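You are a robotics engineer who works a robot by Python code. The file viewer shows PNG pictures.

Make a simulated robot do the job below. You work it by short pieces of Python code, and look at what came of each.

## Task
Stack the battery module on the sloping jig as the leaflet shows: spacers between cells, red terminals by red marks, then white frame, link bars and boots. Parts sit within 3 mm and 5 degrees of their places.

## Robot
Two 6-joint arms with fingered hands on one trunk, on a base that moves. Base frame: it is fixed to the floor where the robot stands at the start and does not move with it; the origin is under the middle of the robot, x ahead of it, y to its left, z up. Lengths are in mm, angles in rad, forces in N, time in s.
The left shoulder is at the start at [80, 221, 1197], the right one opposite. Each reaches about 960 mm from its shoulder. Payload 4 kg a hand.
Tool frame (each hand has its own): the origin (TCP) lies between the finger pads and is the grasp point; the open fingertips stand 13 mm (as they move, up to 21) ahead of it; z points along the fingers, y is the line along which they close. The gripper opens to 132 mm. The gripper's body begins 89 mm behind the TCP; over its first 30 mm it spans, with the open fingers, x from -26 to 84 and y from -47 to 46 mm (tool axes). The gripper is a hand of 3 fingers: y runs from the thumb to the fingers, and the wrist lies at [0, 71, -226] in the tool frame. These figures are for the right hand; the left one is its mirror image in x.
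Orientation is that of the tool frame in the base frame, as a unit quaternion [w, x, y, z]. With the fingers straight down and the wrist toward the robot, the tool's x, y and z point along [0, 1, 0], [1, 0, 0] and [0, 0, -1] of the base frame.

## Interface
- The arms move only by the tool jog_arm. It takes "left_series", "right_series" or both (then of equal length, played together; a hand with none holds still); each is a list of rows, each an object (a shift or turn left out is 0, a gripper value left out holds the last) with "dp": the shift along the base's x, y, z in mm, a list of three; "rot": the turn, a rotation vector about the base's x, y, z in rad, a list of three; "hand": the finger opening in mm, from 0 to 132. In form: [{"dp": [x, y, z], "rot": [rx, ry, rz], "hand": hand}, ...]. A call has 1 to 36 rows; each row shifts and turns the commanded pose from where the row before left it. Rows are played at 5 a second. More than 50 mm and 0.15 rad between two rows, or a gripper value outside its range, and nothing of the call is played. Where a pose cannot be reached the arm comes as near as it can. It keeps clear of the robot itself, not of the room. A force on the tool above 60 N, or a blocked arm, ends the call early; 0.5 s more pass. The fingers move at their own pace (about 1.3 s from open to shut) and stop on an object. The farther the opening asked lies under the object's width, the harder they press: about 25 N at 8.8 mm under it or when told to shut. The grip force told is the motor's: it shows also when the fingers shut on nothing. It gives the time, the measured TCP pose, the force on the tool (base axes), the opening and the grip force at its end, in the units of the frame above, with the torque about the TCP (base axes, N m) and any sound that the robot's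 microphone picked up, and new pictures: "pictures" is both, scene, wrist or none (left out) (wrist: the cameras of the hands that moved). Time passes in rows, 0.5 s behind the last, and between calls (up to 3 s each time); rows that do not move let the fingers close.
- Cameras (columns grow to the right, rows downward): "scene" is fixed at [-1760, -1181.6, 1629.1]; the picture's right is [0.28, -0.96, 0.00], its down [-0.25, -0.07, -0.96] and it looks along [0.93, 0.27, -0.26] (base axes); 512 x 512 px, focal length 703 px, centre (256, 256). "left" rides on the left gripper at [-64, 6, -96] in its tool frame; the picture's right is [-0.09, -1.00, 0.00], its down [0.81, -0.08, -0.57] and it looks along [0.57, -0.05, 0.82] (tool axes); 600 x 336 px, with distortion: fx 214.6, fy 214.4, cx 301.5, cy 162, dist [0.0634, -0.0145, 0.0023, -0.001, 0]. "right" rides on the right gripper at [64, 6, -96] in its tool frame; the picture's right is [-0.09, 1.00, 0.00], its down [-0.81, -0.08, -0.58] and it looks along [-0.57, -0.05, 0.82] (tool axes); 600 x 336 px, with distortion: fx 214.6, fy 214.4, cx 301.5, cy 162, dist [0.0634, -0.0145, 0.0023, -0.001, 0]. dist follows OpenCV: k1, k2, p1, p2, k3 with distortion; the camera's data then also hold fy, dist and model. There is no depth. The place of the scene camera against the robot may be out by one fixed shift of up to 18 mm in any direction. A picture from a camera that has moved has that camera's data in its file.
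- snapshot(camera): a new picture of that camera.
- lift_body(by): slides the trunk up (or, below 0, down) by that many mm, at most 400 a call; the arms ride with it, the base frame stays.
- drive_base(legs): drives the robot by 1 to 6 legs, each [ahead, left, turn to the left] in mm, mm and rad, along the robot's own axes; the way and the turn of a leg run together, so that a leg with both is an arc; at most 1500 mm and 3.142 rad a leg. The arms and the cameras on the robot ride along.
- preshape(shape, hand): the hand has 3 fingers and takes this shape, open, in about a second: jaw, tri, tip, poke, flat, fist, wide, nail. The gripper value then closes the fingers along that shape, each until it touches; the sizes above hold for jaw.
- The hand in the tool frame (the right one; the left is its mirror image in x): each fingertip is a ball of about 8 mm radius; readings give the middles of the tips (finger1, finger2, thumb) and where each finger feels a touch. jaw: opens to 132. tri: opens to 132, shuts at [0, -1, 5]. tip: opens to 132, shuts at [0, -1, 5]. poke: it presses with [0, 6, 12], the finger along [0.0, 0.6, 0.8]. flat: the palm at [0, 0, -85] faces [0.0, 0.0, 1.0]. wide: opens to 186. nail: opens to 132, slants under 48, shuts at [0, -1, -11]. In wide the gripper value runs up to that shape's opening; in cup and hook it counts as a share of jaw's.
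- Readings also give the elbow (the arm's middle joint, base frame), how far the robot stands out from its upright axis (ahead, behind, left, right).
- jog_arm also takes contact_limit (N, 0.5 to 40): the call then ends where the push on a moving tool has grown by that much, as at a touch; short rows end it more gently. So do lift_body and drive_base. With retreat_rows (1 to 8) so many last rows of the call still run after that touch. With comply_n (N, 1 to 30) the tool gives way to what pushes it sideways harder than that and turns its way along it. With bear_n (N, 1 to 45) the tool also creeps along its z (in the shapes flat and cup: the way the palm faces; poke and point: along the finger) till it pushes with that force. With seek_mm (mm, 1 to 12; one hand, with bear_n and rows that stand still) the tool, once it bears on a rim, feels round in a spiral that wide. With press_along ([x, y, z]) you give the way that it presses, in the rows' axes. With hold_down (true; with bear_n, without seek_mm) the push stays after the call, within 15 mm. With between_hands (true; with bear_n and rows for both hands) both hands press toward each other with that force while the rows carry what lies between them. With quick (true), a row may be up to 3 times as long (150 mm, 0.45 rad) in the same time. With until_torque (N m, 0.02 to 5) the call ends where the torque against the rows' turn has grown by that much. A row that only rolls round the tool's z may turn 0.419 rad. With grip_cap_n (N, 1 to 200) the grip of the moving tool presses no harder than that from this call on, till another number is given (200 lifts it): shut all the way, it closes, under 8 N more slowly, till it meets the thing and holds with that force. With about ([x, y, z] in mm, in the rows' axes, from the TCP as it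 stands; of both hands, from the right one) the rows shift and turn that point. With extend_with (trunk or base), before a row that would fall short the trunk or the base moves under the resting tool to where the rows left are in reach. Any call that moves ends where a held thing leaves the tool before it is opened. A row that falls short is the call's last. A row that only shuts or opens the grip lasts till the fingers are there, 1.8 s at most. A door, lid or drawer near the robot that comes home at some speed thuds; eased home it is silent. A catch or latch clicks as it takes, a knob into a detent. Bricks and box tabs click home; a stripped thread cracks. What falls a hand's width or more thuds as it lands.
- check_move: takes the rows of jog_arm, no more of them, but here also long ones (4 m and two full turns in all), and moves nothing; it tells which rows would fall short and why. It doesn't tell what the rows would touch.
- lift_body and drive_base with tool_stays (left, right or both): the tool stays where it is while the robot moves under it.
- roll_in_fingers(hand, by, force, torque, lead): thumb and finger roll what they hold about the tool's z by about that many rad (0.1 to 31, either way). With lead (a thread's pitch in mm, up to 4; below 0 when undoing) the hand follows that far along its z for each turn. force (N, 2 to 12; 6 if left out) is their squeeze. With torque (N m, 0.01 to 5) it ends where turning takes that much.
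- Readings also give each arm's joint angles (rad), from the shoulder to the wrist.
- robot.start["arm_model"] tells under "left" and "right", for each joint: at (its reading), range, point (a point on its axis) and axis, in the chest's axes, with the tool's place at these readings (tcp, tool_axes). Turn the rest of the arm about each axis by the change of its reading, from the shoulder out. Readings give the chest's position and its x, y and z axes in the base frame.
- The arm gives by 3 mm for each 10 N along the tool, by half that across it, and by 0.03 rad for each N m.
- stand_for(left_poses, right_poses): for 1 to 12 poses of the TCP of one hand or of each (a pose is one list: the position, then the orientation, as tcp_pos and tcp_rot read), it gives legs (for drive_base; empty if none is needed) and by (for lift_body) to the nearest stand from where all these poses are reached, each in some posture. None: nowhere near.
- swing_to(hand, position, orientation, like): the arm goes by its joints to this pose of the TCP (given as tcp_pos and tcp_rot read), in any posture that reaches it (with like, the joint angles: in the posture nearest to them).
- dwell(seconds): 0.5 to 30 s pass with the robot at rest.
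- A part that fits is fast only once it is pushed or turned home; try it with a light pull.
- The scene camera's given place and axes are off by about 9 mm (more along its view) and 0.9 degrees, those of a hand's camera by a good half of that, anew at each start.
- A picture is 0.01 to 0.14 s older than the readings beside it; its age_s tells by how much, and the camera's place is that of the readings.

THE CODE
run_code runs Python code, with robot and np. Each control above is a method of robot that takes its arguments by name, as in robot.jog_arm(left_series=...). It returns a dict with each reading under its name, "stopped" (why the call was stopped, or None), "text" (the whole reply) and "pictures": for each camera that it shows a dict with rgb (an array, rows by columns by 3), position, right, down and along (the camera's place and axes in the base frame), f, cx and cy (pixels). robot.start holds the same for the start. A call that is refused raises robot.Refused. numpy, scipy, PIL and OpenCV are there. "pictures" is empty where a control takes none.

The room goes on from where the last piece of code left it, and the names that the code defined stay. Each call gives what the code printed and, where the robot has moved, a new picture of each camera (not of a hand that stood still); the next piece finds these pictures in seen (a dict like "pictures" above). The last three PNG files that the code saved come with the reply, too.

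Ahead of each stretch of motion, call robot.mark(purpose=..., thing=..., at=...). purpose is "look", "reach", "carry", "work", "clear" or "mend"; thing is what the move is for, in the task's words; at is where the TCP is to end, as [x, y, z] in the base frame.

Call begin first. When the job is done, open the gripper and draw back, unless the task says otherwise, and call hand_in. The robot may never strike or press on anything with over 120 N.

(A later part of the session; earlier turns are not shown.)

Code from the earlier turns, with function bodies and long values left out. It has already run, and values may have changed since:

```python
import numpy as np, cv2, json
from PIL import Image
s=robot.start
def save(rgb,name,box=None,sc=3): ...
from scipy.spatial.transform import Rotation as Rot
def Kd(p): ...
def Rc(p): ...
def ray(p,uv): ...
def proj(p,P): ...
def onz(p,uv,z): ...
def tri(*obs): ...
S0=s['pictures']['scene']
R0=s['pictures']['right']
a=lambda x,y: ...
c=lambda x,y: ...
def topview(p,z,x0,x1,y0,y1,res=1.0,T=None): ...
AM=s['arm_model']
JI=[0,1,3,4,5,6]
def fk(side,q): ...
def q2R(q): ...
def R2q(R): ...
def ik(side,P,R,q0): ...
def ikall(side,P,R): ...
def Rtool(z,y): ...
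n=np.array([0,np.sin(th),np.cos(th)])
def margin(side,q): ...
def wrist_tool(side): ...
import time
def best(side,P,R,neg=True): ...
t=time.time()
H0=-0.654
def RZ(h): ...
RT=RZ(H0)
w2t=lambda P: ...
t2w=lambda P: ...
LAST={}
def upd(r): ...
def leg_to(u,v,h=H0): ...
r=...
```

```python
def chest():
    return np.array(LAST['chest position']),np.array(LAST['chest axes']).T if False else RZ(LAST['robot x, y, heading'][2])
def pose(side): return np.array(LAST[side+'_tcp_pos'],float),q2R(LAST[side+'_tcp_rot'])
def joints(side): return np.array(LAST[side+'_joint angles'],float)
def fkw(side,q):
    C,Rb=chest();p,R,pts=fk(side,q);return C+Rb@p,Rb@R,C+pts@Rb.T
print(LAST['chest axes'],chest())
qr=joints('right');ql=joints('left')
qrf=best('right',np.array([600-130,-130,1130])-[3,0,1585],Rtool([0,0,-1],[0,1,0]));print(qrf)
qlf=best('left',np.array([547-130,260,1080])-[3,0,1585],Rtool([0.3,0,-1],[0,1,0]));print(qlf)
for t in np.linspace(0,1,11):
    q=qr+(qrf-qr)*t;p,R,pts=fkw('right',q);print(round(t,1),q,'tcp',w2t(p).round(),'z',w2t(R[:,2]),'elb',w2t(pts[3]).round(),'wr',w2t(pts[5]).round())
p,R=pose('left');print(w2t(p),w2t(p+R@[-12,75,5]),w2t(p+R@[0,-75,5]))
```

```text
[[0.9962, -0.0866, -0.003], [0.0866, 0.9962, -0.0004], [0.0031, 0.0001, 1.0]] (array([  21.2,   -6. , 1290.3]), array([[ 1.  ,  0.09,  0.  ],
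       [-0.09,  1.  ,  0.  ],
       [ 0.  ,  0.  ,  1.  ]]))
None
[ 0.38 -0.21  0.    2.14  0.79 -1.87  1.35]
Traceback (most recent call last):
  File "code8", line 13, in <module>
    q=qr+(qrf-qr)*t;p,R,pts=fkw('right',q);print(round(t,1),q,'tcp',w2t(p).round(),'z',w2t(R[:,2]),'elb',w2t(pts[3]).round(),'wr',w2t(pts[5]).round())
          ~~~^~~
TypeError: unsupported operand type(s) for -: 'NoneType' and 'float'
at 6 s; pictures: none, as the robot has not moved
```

```python
Rlook=Rtool([0.35,0,-0.94],[0,1,0])
qrf=best('right',np.array([694-130,-136,1122])-[3,0,1585],Rlook);print(qrf)
for t in np.linspace(0,1,11):
    q=qr+(qrf-qr)*t;p,R,pts=fkw('right',q);print(round(t,1),q,'tcp',w2t(p).round(),'z',w2t(R[:,2]),'elb',w2t(pts[3]).round(),'wr',w2t(pts[5]).round())
p,R=pose('left');print(w2t(p),w2t(p+R@[-12,75,5]),w2t(p+R@[0,-75,5]))
for t in np.linspace(0,1,6):
    q=ql+(qlf-ql)*t;p,R,pts=fkw('left',q);print(round(t,1),q,'tcp',w2t(p).round(),'z',w2t(R[:,2]),'elb',w2t(pts[3]).round(),'wr',w2t(pts[5]).round())
```

```text
[-0.37  0.19  0.    1.81 -0.81 -1.86 -1.37]
0.0 [ 0.24  1.62  0.    2.16  0.16  1.82 -0.14] tcp [ 333. -111. 1419.] z [ 0.  0. -1.] elb [ 556.  -17. 1347.] wr [ 392.  -73. 1645.]
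0.1 [ 0.18  1.47  0.    2.12  0.06  1.45 -0.27] tcp [ 275.  -97. 1461.] z [-0.53 -0.09 -0.84] elb [ 552.    6. 1294.] wr [ 443.  -39. 1617.]
0.2 [ 0.12  1.33  0.    2.09 -0.04  1.08 -0.39] tcp [ 261.  -62. 1541.] z [-0.9  -0.12 -0.42] elb [ 540.   25. 1240.] wr [ 487.   -1. 1579.]
0.3 [ 0.06  1.19  0.    2.06 -0.13  0.72 -0.51] tcp [ 307.    2. 1623.] z [-0.99 -0.06  0.12] elb [ 520.   40. 1187.] wr [ 521.   41. 1531.]
0.4 [-0.    1.05  0.    2.02 -0.23  0.35 -0.64] tcp [ 404.   93. 1664.] z [-0.8   0.13  0.59] elb [ 493.   49. 1137.] wr [ 546.   83. 1475.]
0.5 [-0.06  0.9   0.    1.99 -0.33 -0.02 -0.76] tcp [ 526.  197. 1633.] z [-0.4   0.41  0.82] elb [ 461.   51. 1089.] wr [ 559.  123. 1411.]
0.6 [-0.12  0.76  0.    1.95 -0.42 -0.39 -0.88] tcp [ 637.  290. 1522.] z [0.05 0.68 0.73] elb [ 424.   46. 1046.] wr [ 560.  158. 1341.]
0.7 [-0.19  0.62  0.    1.92 -0.52 -0.76 -1.01] tcp [ 705.  346. 1347.] z [0.41 0.84 0.36] elb [ 385.   33. 1007.] wr [ 550.  187. 1267.]
0.8 [-0.25  0.47  0.    1.88 -0.62 -1.12 -1.13] tcp [ 714.  348. 1146.] z [ 0.57  0.81 -0.15] elb [345.  12. 975.] wr [ 529.  207. 1191.]
0.9 [-0.31  0.33  0.    1.85 -0.71 -1.49 -1.25] tcp [662. 293. 961.] z [ 0.51  0.57 -0.64] elb [306. -16. 949.] wr [ 499.  216. 1114.]
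1.0 [-0.37  0.19  0.    1.81 -0.81 -1.86 -1.37] tcp [567. 195. 827.] z [ 0.29  0.19 -0.94] elb [268. -50. 930.] wr [ 462.  213. 1039.]
[355.66 748.28 758.  ] [421.76 774.31 785.33] [299.26 716.33 719.95]
0.0 [ 0.31  0.63  0.    0.99 -0.22 -1.8  -0.28] tcp [357. 749. 763.] z [ 0.29  0.38 -0.88] elb [ 127.  430. 1011.] wr [345. 695. 992.]
0.2 [ 0.33  0.46  0.    1.22 -0.02 -1.81  0.04] tcp [341. 716. 748.] z [ 0.31  0.45 -0.84] elb [ 93. 393. 973.] wr [308. 662. 975.]
0.4 [ 0.34  0.29  0.    1.45  0.18 -1.83  0.37] tcp [317. 669. 741.] z [ 0.28  0.47 -0.84] elb [ 56. 351. 943.] wr [267. 622. 967.]
0.6 [ 0.36  0.13  0.    1.68  0.39 -1.84  0.7 ] tcp [289. 608. 743.] z [ 0.25  0.42 -0.87] elb [ 18. 304. 924.] wr [224. 576. 968.]
0.8 [ 0.37 -0.04  0.    1.91  0.59 -1.86  1.02] tcp [259. 534. 757.] z [ 0.24  0.32 -0.92] elb [-19. 254. 915.] wr [180. 527. 980.]
1.0 [ 0.38 -0.21  0.    2.14  0.79 -1.87  1.35] tcp [230. 450. 785.] z [ 0.24  0.15 -0.96] elb [-56. 203. 916.] wr [ 137.  475. 1001.]
at 6 s; pictures: none, as the robot has not moved
```

```python
def rv(R): return Rot.from_matrix(R).as_rotvec()
def rm(v): return Rot.from_rotvec(v).as_matrix()
def resample(dense,vmax=45,wmax=0.135,n=None,ease=True):
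    d=[0]
    for (p0,R0_),(p1,R1) in zip([x[:2] for x in dense[:-1]],[x[:2] for x in dense[1:]]):
        d.append(d[-1]+max(np.linalg.norm(p1-p0)/vmax,np.linalg.norm(rv(R1@R0_.T))/wmax,1e-9))
    d=np.array(d);L=d[-1]
    def prof(m):
        w=np.ones(m)
        if ease and m>=4: w[0]=.5;w[-1]=.35;w[-2]=.75
        return w
    m=max(1,int(np.ceil(L)))
    while prof(m).sum()<L: m+=1
    if n: m=max(m,n)
    w=prof(m);ss=np.cumsum(w)/w.sum()*L;out=[]
    for x in ss:
        i=min(max(np.searchsorted(d,x)-1,0),len(d)-2);f=np.clip((x-d[i])/(d[i+1]-d[i]),0,1)
        p=dense[i][0]+(dense[i+1][0]-dense[i][0])*f;R=rm(rv(dense[i+1][1]@dense[i][1].T)*f)@dense[i][1]
        e=(p,R)
        if len(dense[i])>2: e=e+(dense[i][2]+(dense[i+1][2]-dense[i][2])*f,)
        out.append(e)
    return out
def torows(start,poses):
    p0,R0_=start[:2];rows=[]
    for e in poses:
        p,R=e[:2];row={'dp':[round(float(x),2) for x in p-p0],'rot':[round(float(x),5) for x in rv(R@R0_.T)]}
        if len(e)>2 and e[2] is not None: row['hand']=round(float(e[2]),1)
        rows.append(row);p0,R0_=p,R
    return rows
def jdense(side,q1,t1=1.0):
    q0=joints(side);P0,R0_=pose(side);p,R,_=fkw(side,q0);dp=P0-p;dR=R0_@R.T
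    out=[]
    for t in np.linspace(0,t1,120):
        p,R,_=fkw(side,q0+(q1-q0)*t);out.append((p+dp,dR@R))
    return out
dr=jdense('right',qrf,0.8);dl=jdense('left',qlf)
pr=resample(dr,48,.145);pl=resample(dl,35,.12);print(len(pr),len(pl))
rr=torows(pose('right'),pr);rl=torows(pose('left'),pl);rl+= [{}]*(len(rr)-len(rl))
c_=robot.check_move(left_series=rl,right_series=rr);print(c_['text'])
```

```text
34 16
right hand would fall short: row 1, 2, 3, 4, 5, 6 (row 1: the arm would meet the robot's body; short by 8.0 mm and 0.07 rad; another posture of the arm reaches the last pose; with extend_with the robot looks for a place from which the rows are in reach)
left fingertips at the last pose, as now bent (base frame): [[474.0, 290.0, 781.0], [451.0, 291.0, 775.0], [450.0, 142.0, 779.0]]
right fingertips at the last pose, as now bent (base frame): [[762.0, -85.0, 1143.0], [767.0, -88.0, 1167.0], [805.0, -228.0, 1133.0]]
at 6 s; pictures: scene
```

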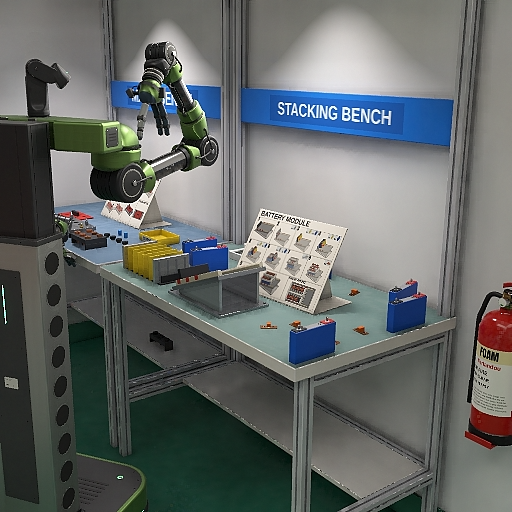

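```python
def jbez(side,qc,q1):
    q0=joints(side);P0,R0_=pose(side);p,R,_=fkw(side,q0);dp=P0-p;dR=R0_@R.T
    out=[];qs=[]
    for t in np.linspace(0,1,120):
        q=(1-t)**2*q0+2*t*(1-t)*qc+t*t*q1;p,R,pts=fkw(side,q);out.append((p+dp,dR@R));qs.append((q,pts))
    return out,qs
q08=qr+(qrf-qr)*0.8
for qc in ([0.1,1.0,0,2.0,0.0,1.6,-0.3],[0.1,0.9,0,1.9,-0.1,1.2,-0.4],[0.15,1.1,0,1.8,0.0,1.3,-0.4]):
    dr,qs=jbez('right',np.array(qc),q08);pr=resample(dr,49,.148)
    print(qc,len(pr));print([w2t(x[0]).round().tolist() for x in dr[::15]])
    if len(pr)<=36:
        rr=torows(pose('right'),pr);print(robot.check_move(right_series=rr)['text'])
```

```text
[0.1, 1.0, 0, 2.0, 0.0, 1.6, -0.3] 32
[[336.0, -109.0, 1417.0], [333.0, -92.0, 1416.0], [320.0, -71.0, 1435.0], [318.0, -37.0, 1481.0], [350.0, 25.0, 1543.0], [435.0, 124.0, 1583.0], [562.0, 247.0, 1541.0], [682.0, 344.0, 1378.0]]
every row is in reach
right fingertips at the last pose, as now bent (base frame): [[762.0, -85.0, 1143.0], [767.0, -88.0, 1167.0], [805.0, -229.0, 1133.0]]
[0.1, 0.9, 0, 1.9, -0.1, 1.2, -0.4] 32
[[336.0, -109.0, 1417.0], [321.0, -91.0, 1431.0], [314.0, -62.0, 1471.0], [336.0, -11.0, 1529.0], [400.0, 67.0, 1577.0], [502.0, 171.0, 1580.0], [618.0, 279.0, 1502.0], [703.0, 350.0, 1338.0]]
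right hand would fall short: row 2, 3, 4, 32 (row 2: the arm would meet the robot's body; short by 9.0 mm and 0.14 rad; another posture of the arm reaches the last pose; with extend_with the robot looks for a place from which the rows are in reach)
right fingertips at the last pose, as now bent (base frame): [[762.0, -85.0, 1143.0], [767.0, -88.0, 1166.0], [804.0, -228.0, 1133.0]]
[0.15, 1.1, 0, 1.8, 0.0, 1.3, -0.4] 32
[[336.0, -109.0, 1417.0], [323.0, -96.0, 1439.0], [317.0, -72.0, 1482.0], [335.0, -28.0, 1543.0], [394.0, 46.0, 1599.0], [496.0, 151.0, 1611.0], [616.0, 267.0, 1537.0], [707.0, 349.0, 1362.0]]
right hand would fall short: row 2, 3, 4, 31 (row 2: the arm would meet the robot's body; short by 10.0 mm and 0.14 rad; another posture of the arm reaches the last pose; with extend_with the robot looks for a place from which the rows are in reach)
right fingertips at the last pose, as now bent (base frame): [[762.0, -85.0, 1143.0], [767.0, -88.0, 1167.0], [805.0, -228.0, 1133.0]]
at 6 s; pictures: scene
```

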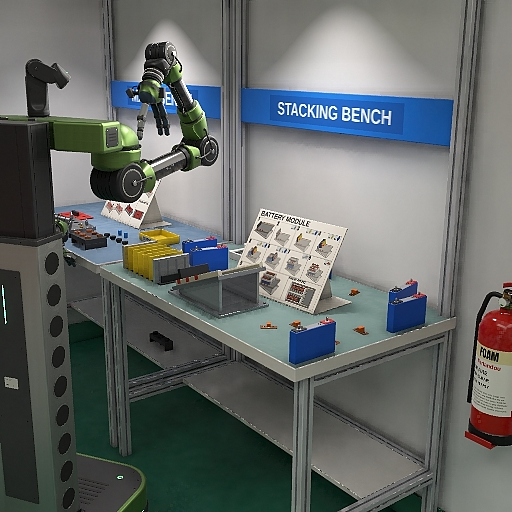

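```python
def brief(r,sides=('left','right')):
    upd(r)
    for sd in sides:
        p,R=pose(sd)
        print(sd,'T',w2t(p).round(1),'z',w2t(R[:,2]).round(3).tolist(),'y',w2t(R[:,1]).round(3).tolist(),'F',w2t(LAST[sd+'_ft_force']).round(1),'open',LAST[sd+'_opening'],'grip',LAST[sd+'_gripper_force'],'q',joints(sd),'touch',r.get(sd+'_touch'))
    print('t',r.get('time_s'),'base',r.get('robot x, y, heading'),'chest',r.get('chest position'),'stopped',r['stopped'])
    known=('time_s','left_','right_','trunk travel','robot x','stands out','chest ')
    for ln in r['text'].split('\n'):
        if not ln.startswith(known): print('  >>',ln)
    return r
def ok(r): return not r['stopped'] and 'out of reach' not in r['text']
def mark(purpose,thing,Pt): robot.mark(purpose=purpose,thing=thing,at=[round(float(x),1) for x in t2w(Pt)])
dr,qs=jbez('right',np.array([0.1,1.0,0,2.0,0.0,1.6,-0.3]),q08);pr=resample(dr,49,.148)
rr=torows(pose('right'),pr);rl=torows(pose('left'),pl);rl+=[{'dp':[0,0,0]}]*(len(rr)-len(rl))
mark('mend','left hand off the bench edge, right arm unfolded',w2t(pl[-1][0]))
r=brief(robot.jog_arm(left_series=rl,right_series=rr))
```

```text
left T [229.3 449.3 783.5] z [0.24, 0.148, -0.96] y [-0.533, 0.846, -0.003] F [-0.2  0.4  0.2] open 131.9 grip 0.0 q [ 0.38 -0.2   0.    2.13  0.79 -1.87  1.35] touch None
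right T [ 715.7  349.6 1144.2] z [0.565, 0.81, -0.16] y [-0.797, 0.585, 0.148] F [ 0.3  1.  -0.2] open 131.7 grip 0.0 q [-0.24  0.48  0.    1.88 -0.61 -1.13 -1.13] touch None
t 13.7 base [13.8, -4.3, -0.086] chest [18.5, -5.3, 1291.3] stopped None
  >> left joints allow a turn about the tool's z of: [0.175, -0.873]
  >> right joints allow a turn about the tool's z of: [4.712, -1.222]
  >> stops so far: 1
at 14 s; pictures: scene, right, left
```

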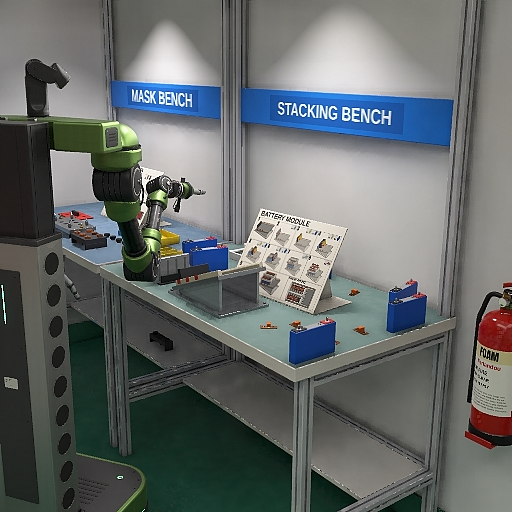

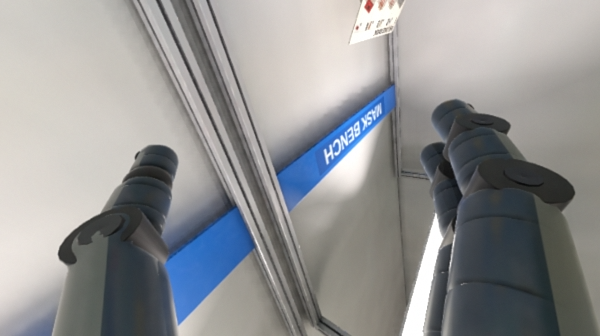

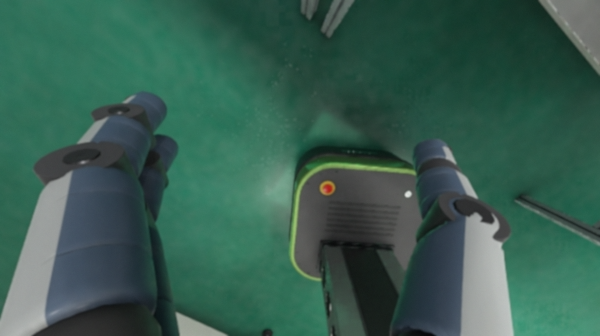

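```python
mark('reach','end plate in the rack',[547,260,1080])
r=brief(robot.lift_body(by=293))
if ok(r) and LAST['left_tcp_pos'][2]>1065:
    r=brief(robot.drive_base(legs=[leg_to(130,0)]));print(LAST['trunk travel left (down, up)'])
```

```text
left T [ 230.2  450.5 1075.6] z [0.24, 0.148, -0.96] y [-0.533, 0.846, -0.003] F [-0.7 -0.1 -0.4] open 131.9 grip 0.1 q [ 0.39 -0.2   0.    2.13  0.79 -1.87  1.35] touch None
right T [ 714.5  349.6 1436.1] z [0.565, 0.81, -0.16] y [-0.797, 0.585, 0.148] F [ 0.3 -0.5 -0.6] open 131.7 grip 0.1 q [-0.24  0.48  0.    1.88 -0.61 -1.13 -1.14] touch None
t 17.9 base [13.8, -4.3, -0.086] chest [19.2, -5.0, 1582.9] stopped None
  >> stops so far: 1
left T [ 551.5  260.1 1076.3] z [0.281, -0.004, -0.96] y [0.007, 1.0, -0.002] F [-0.1  0.2 -0.6] open 131.9 grip 0.0 q [ 0.39 -0.21  0.    2.13  0.79 -1.87  1.35] touch None
right T [ 907.3  -88.5 1438.4] z [0.912, 0.377, -0.162] y [-0.355, 0.923, 0.148] F [0.9 0.  0. ] open 131.7 grip 0.1 q [-0.24  0.48  0.    1.88 -0.61 -1.13 -1.14] touch None
t 20.8 base [106.0, -80.0, -0.655] chest [108.4, -82.1, 1582.5] stopped None
  >> stops so far: 1
[-836.0, 4.0]
at 21 s; pictures: scene, right, left
```

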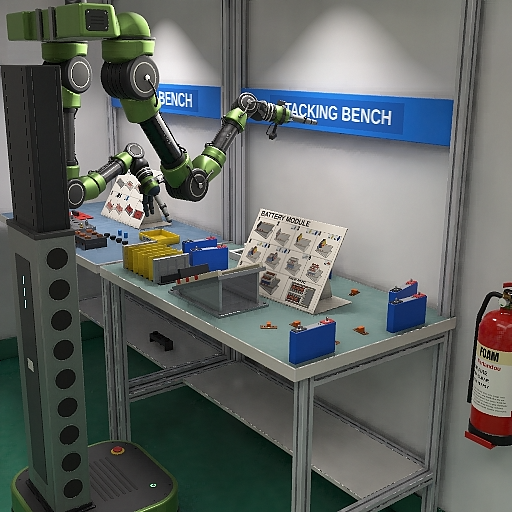

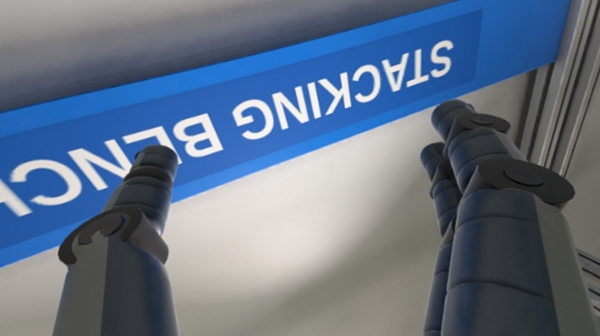

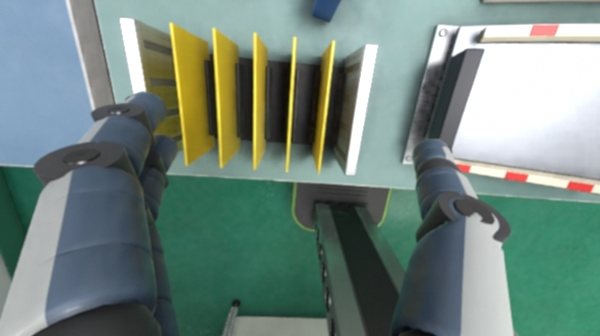

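```python
PIC={'L1':seen['left'],'S1':seen['scene']}
dr=jdense('right',qrf)
print([w2t(x[0]).round().tolist() for x in dr[::17]])
pr=resample(dr,45,.135)
mark('look','leaflet and jig',w2t(pr[-1][0]))
r=brief(robot.jog_arm(right_series=torows(pose('right'),pr),pictures='wrist'),['right'])
PIC['R1']=r['pictures']['right']
save(np.ascontiguousarray(PIC['R1']['rgb'][::-1,::-1]),'a.png',None,3)
save(PIC['L1']['rgb'],'b.png',(90,0,600,240),3.5)
```

```text
[[907.0, -89.0, 1438.0], [894.0, -92.0, 1381.0], [874.0, -97.0, 1327.0], [849.0, -104.0, 1275.0], [818.0, -111.0, 1228.0], [782.0, -120.0, 1186.0], [743.0, -129.0, 1148.0], [700.0, -138.0, 1116.0]]
right T [ 699.1 -137.5 1116.3] z [0.343, -0.007, -0.939] y [0.006, 1.0, -0.005] F [-0.6 -0.4  0.2] open 131.7 grip 0.1 q [-0.37  0.19  0.    1.8  -0.81 -1.86 -1.37] touch None
t 23.4 base [106.0, -80.0, -0.655] chest [108.0, -82.3, 1582.4] stopped None
  >> right joints allow a turn about the tool's z of: [0.175, -1.571]
  >> stops so far: 1
at 23 s; pictures: scene, right, a.png, b.png
```

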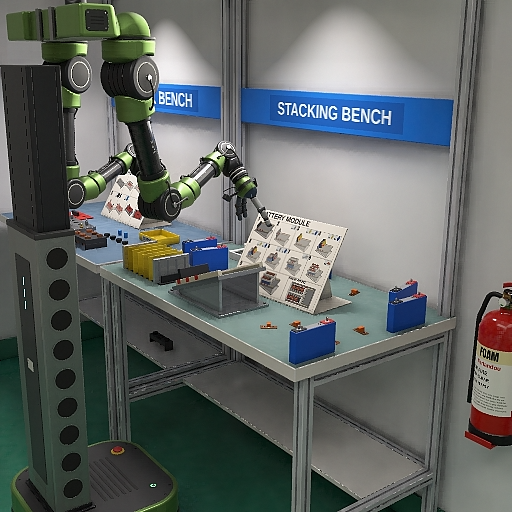

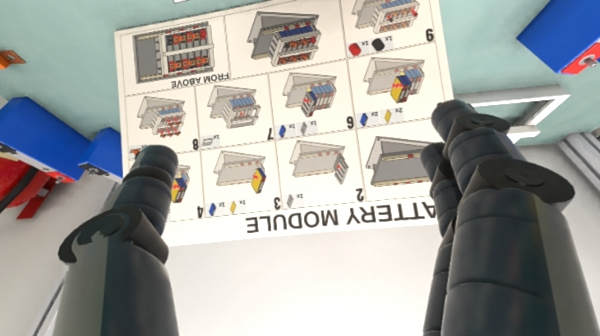

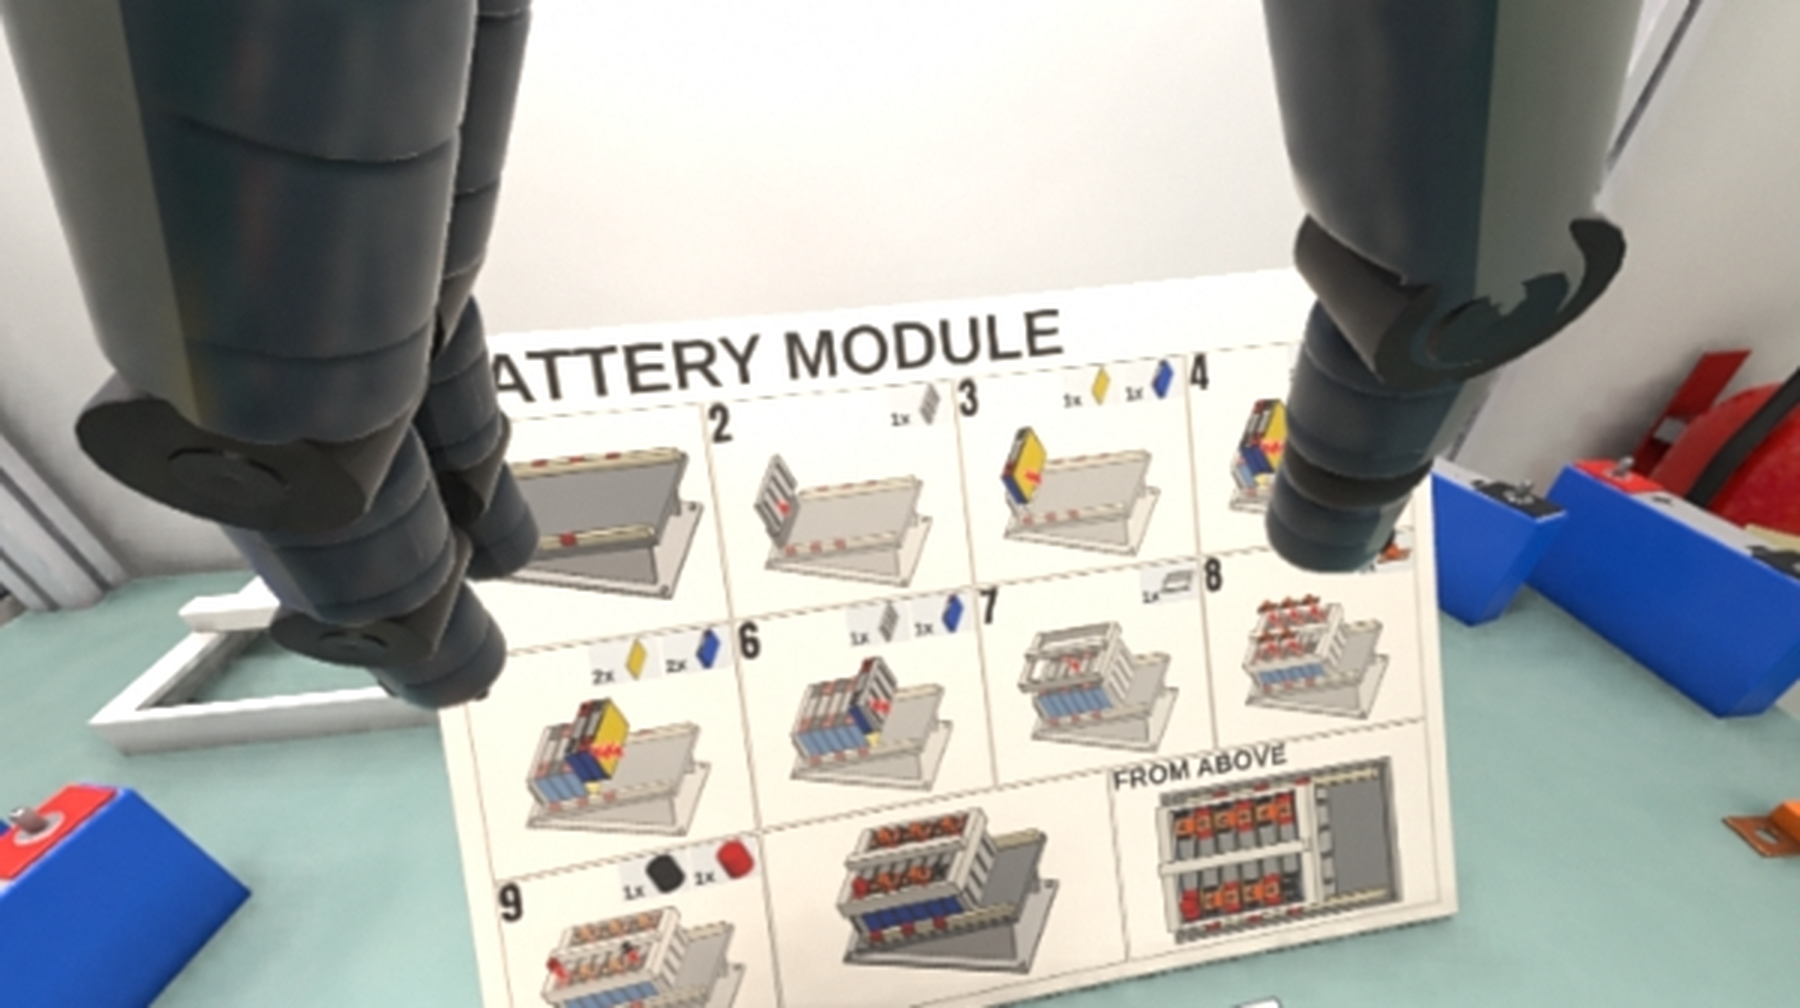

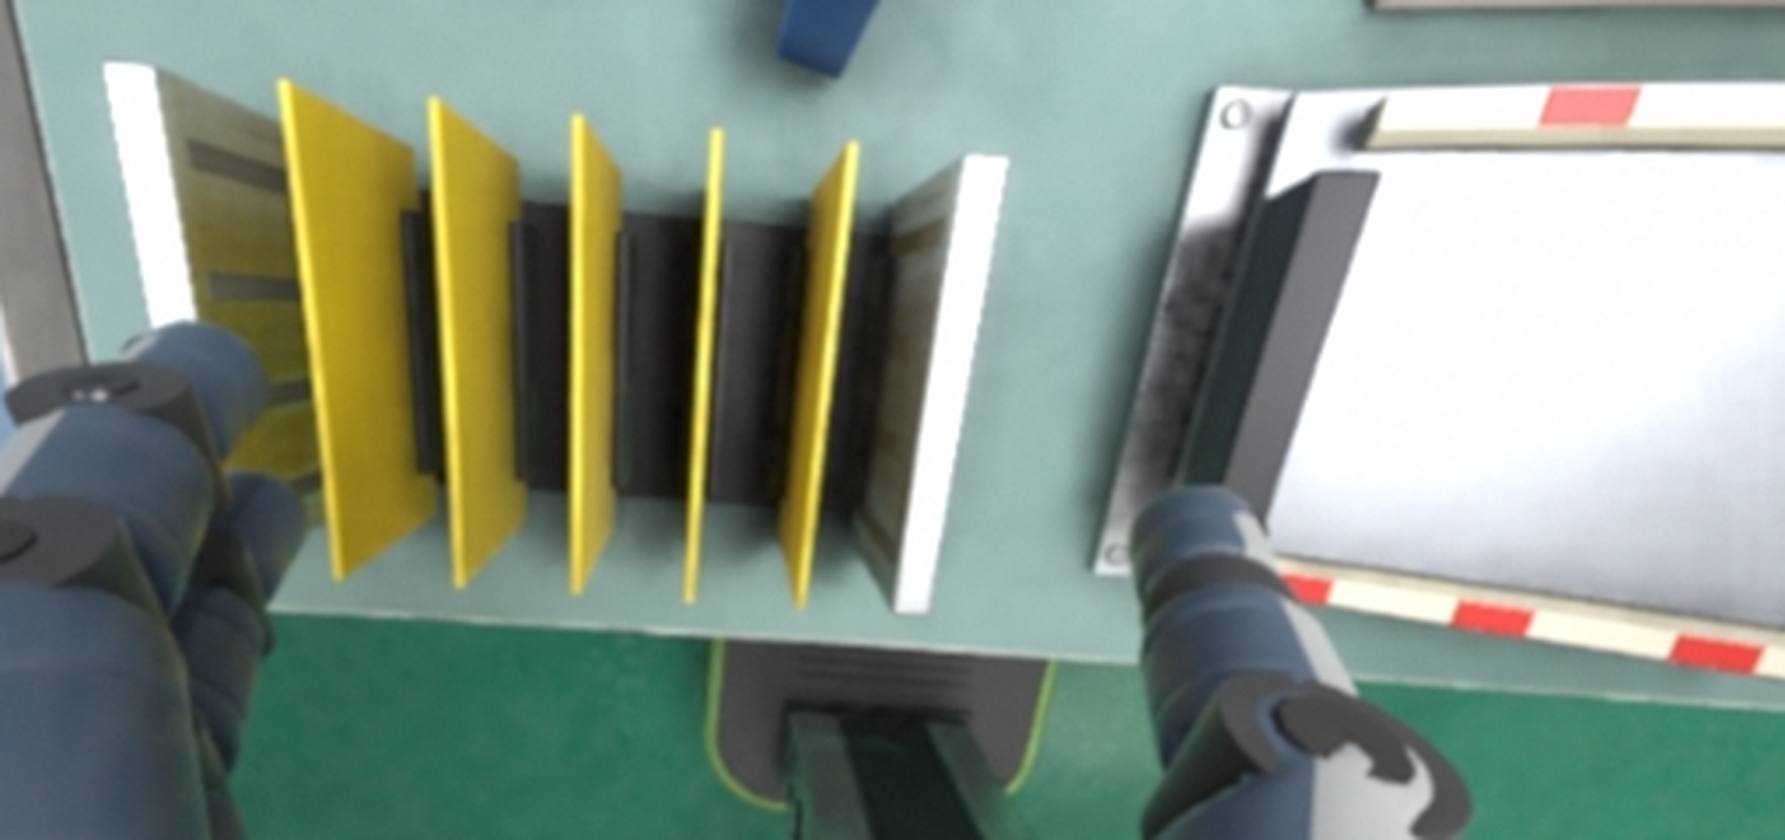

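```python
im=np.ascontiguousarray(PIC['R1']['rgb'][::-1,::-1])
save(im,'a.png',(365,240,485,325),13)
save(im,'b.png',(160,255,370,336),8)
save(im,'c.png',(235,120,480,270),7)
```

```text
at 23 s; pictures: a.png, b.png, c.png
```

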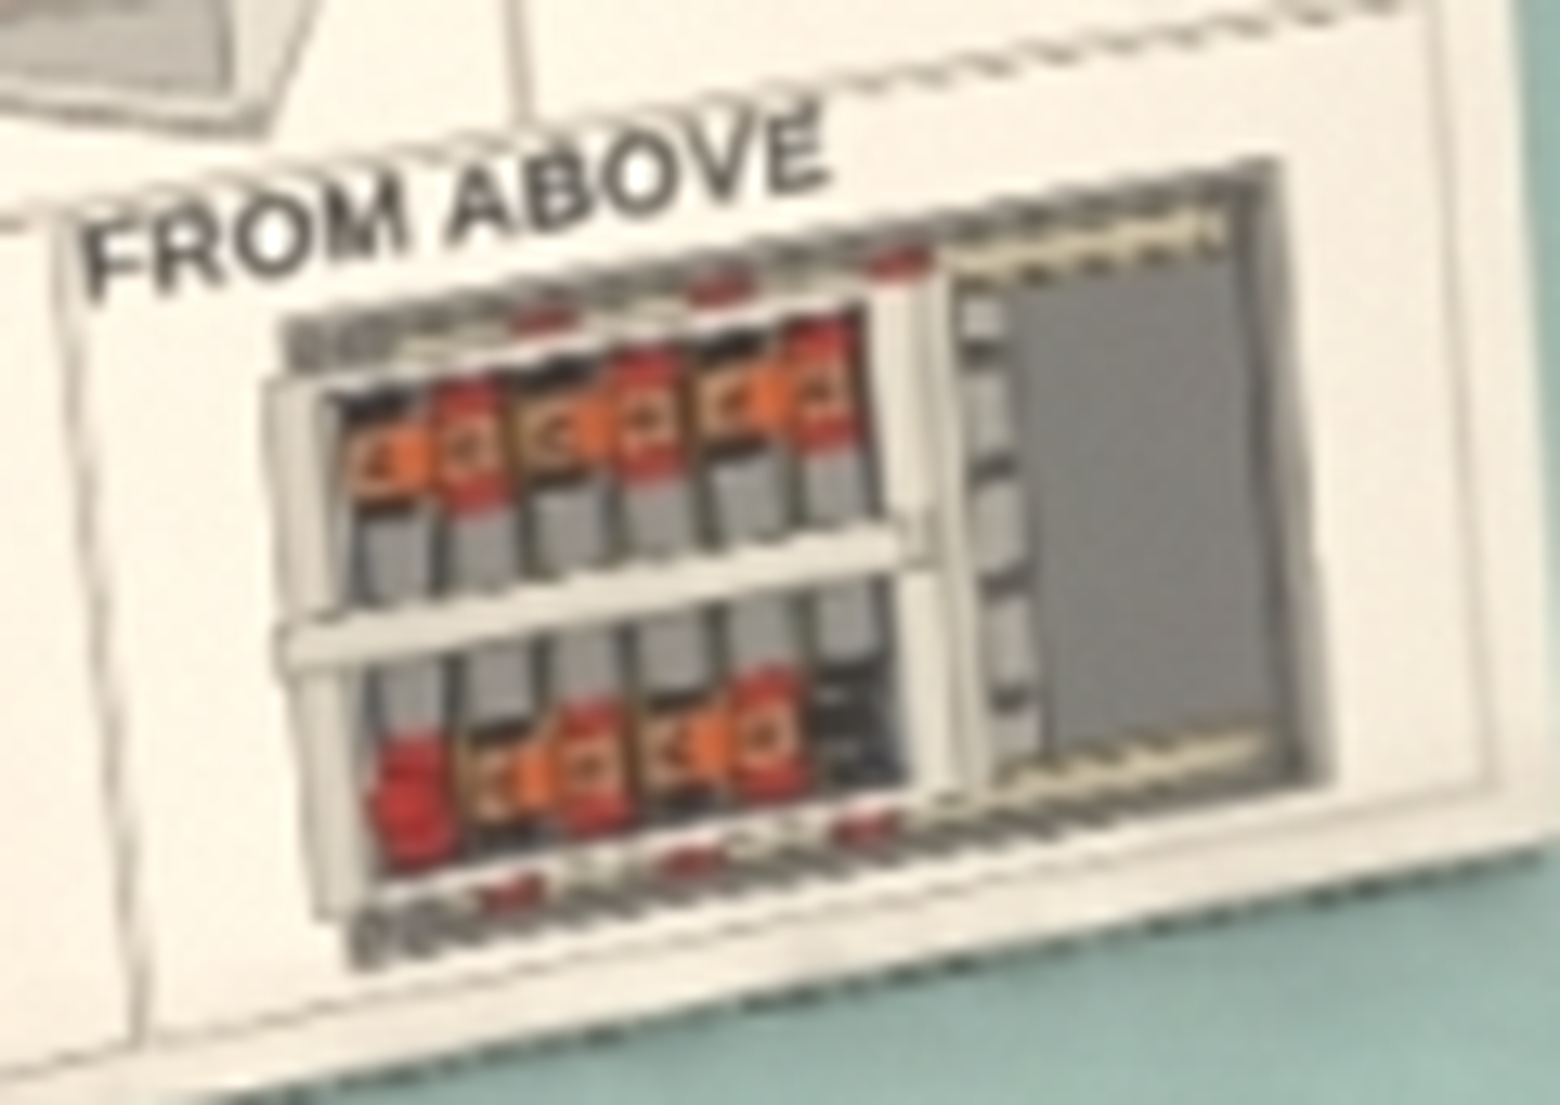

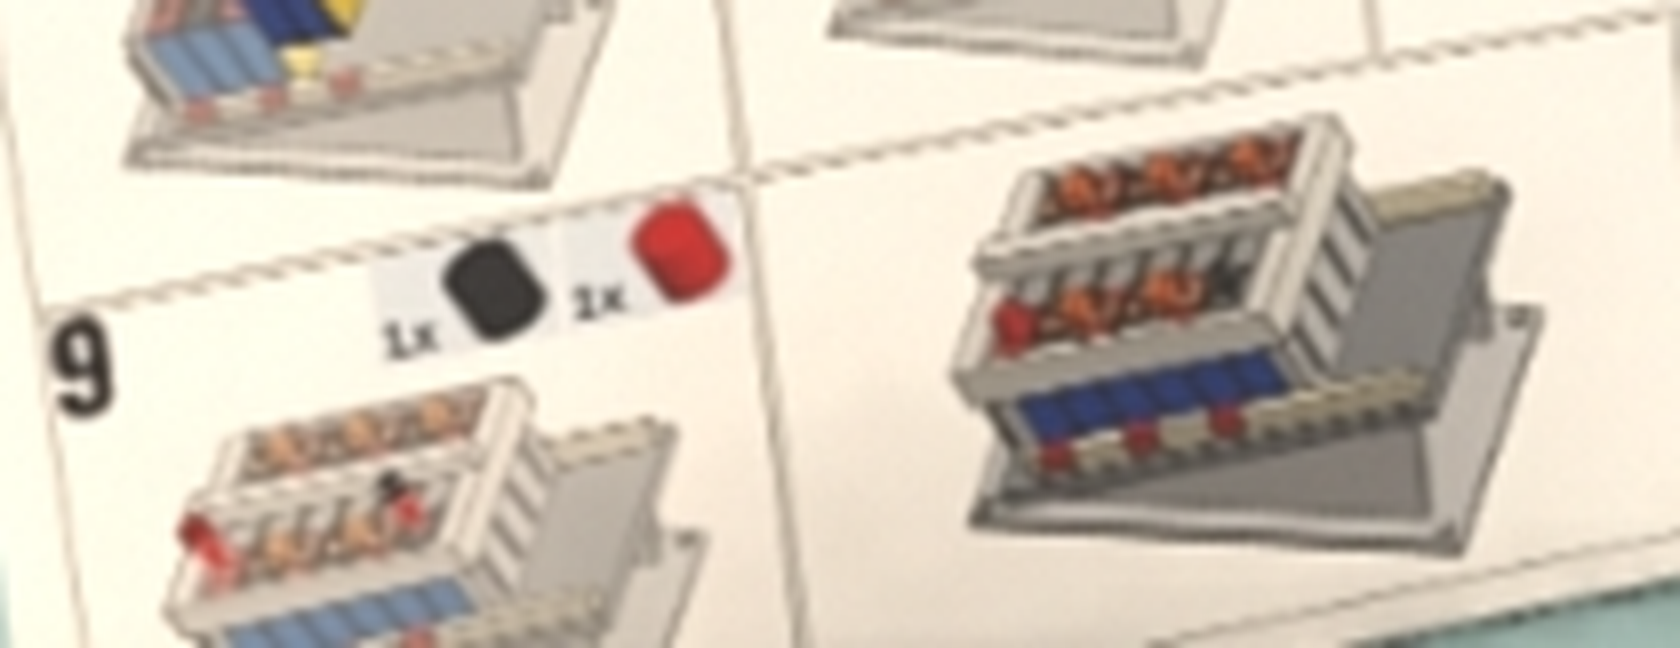

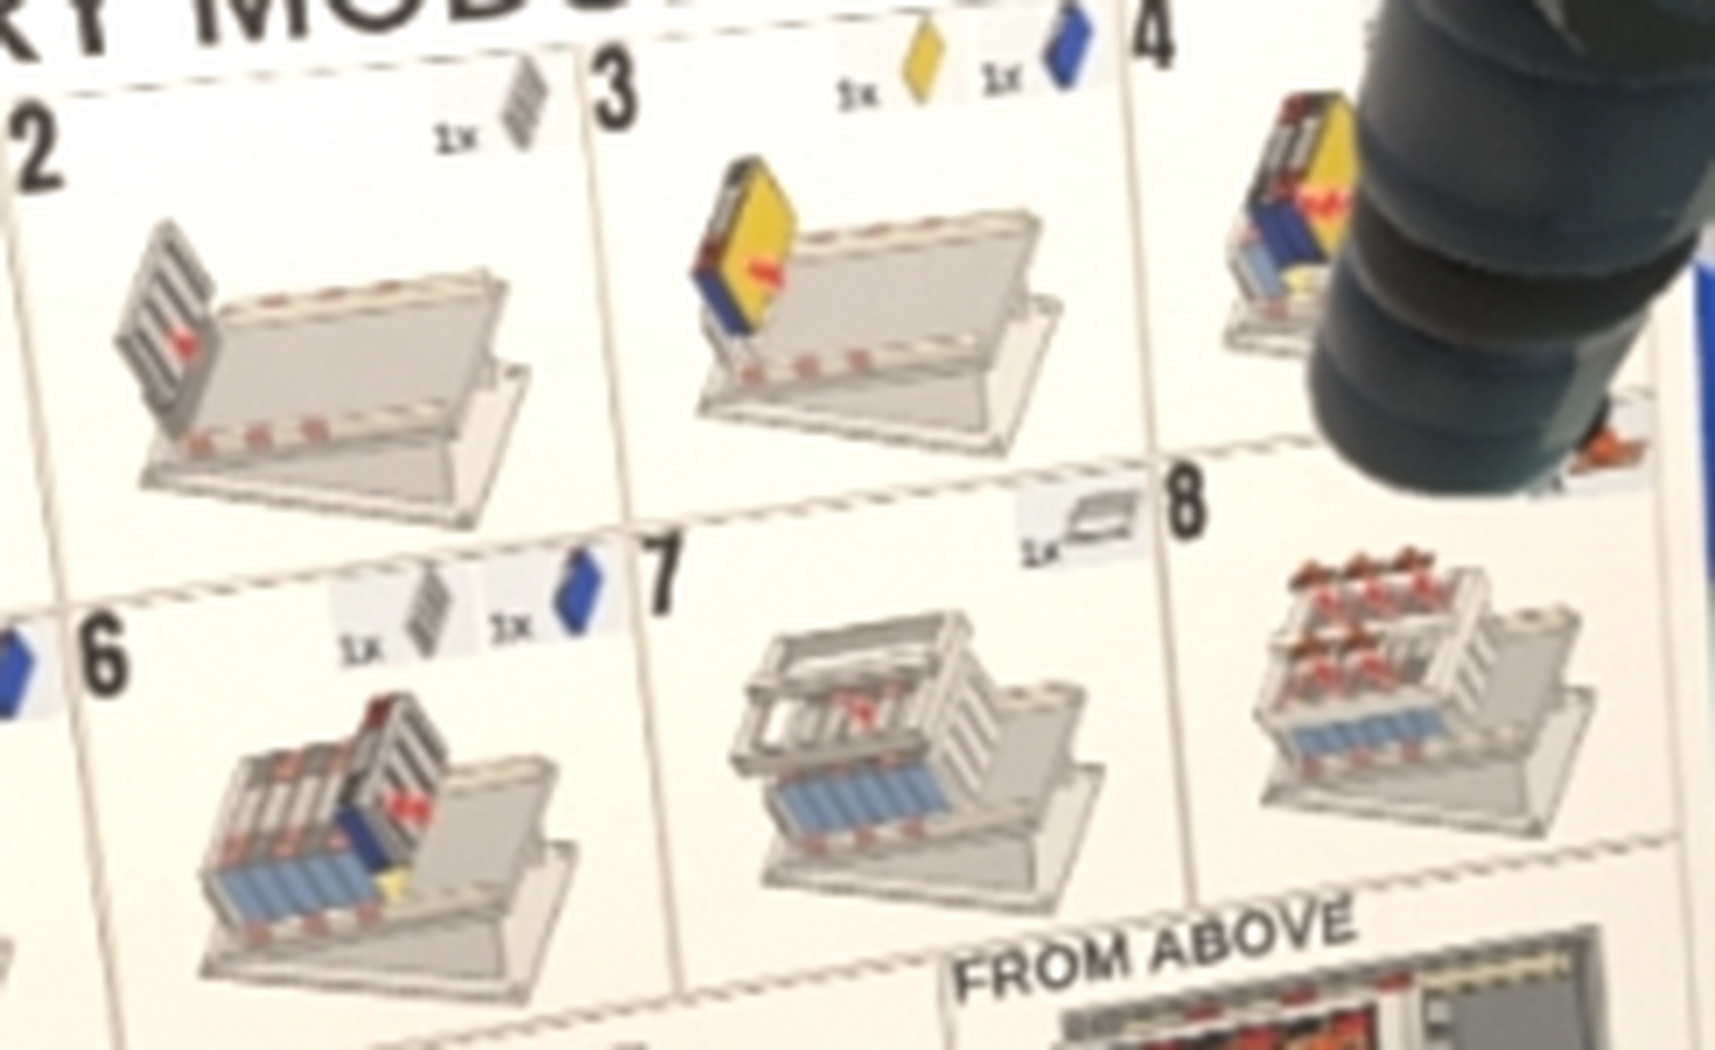

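```python
from PIL import ImageDraw
PIC['R0']=R0;PIC['S0']=S0
def view(p,name,box=None,sc=4,step=10,pts=None,lines=None,gain=None):
    rgb=p['rgb'] if isinstance(p,dict) else p
    if gain: rgb=(255*(rgb/255.)**gain).astype(np.uint8)
    im=Image.fromarray(rgb)
    if box is None: box=(0,0,im.width,im.height)
    im=im.crop(box).resize((int((box[2]-box[0])*sc),int((box[3]-box[1])*sc)),Image.BICUBIC)
    d=ImageDraw.Draw(im);X=lambda u:(u+.5-box[0])*sc;Y=lambda v:(v+.5-box[1])*sc
    for u in range(-(-box[0]//step)*step,box[2],step):
        d.line([(X(u),0),(X(u),8)],fill=(255,0,255));d.text((X(u)+2,8),str(u),fill=(255,0,255))
    for v in range(-(-box[1]//step)*step,box[3],step):
        d.line([(0,Y(v)),(8,Y(v))],fill=(255,0,255));d.text((9,Y(v)-5),str(v),fill=(255,0,255))
    if pts is not None:
        for u,v in pts:
            d.line([(X(u)-5,Y(v)),(X(u)+5,Y(v))],fill=(255,0,255));d.line([(X(u),Y(v)-5),(X(u),Y(v)+5)],fill=(255,0,255))
    if lines is not None:
        for L in lines: d.line([(X(u),Y(v)) for u,v in L],fill=(255,0,255))
    im.save(name)
    return lambda x,y:(x/sc+box[0]-.5,y/sc+box[1]-.5)
fa=view(PIC['L1'],'a.png',(110,0,390,200),6,20)
fb=view(PIC['L1'],'b.png',(390,0,600,210),7,20)
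fc=view(PIC['R0'],'c.png',(300,0,480,190),7,20)
```

```text
at 23 s; pictures: a.png, b.png, c.png
```

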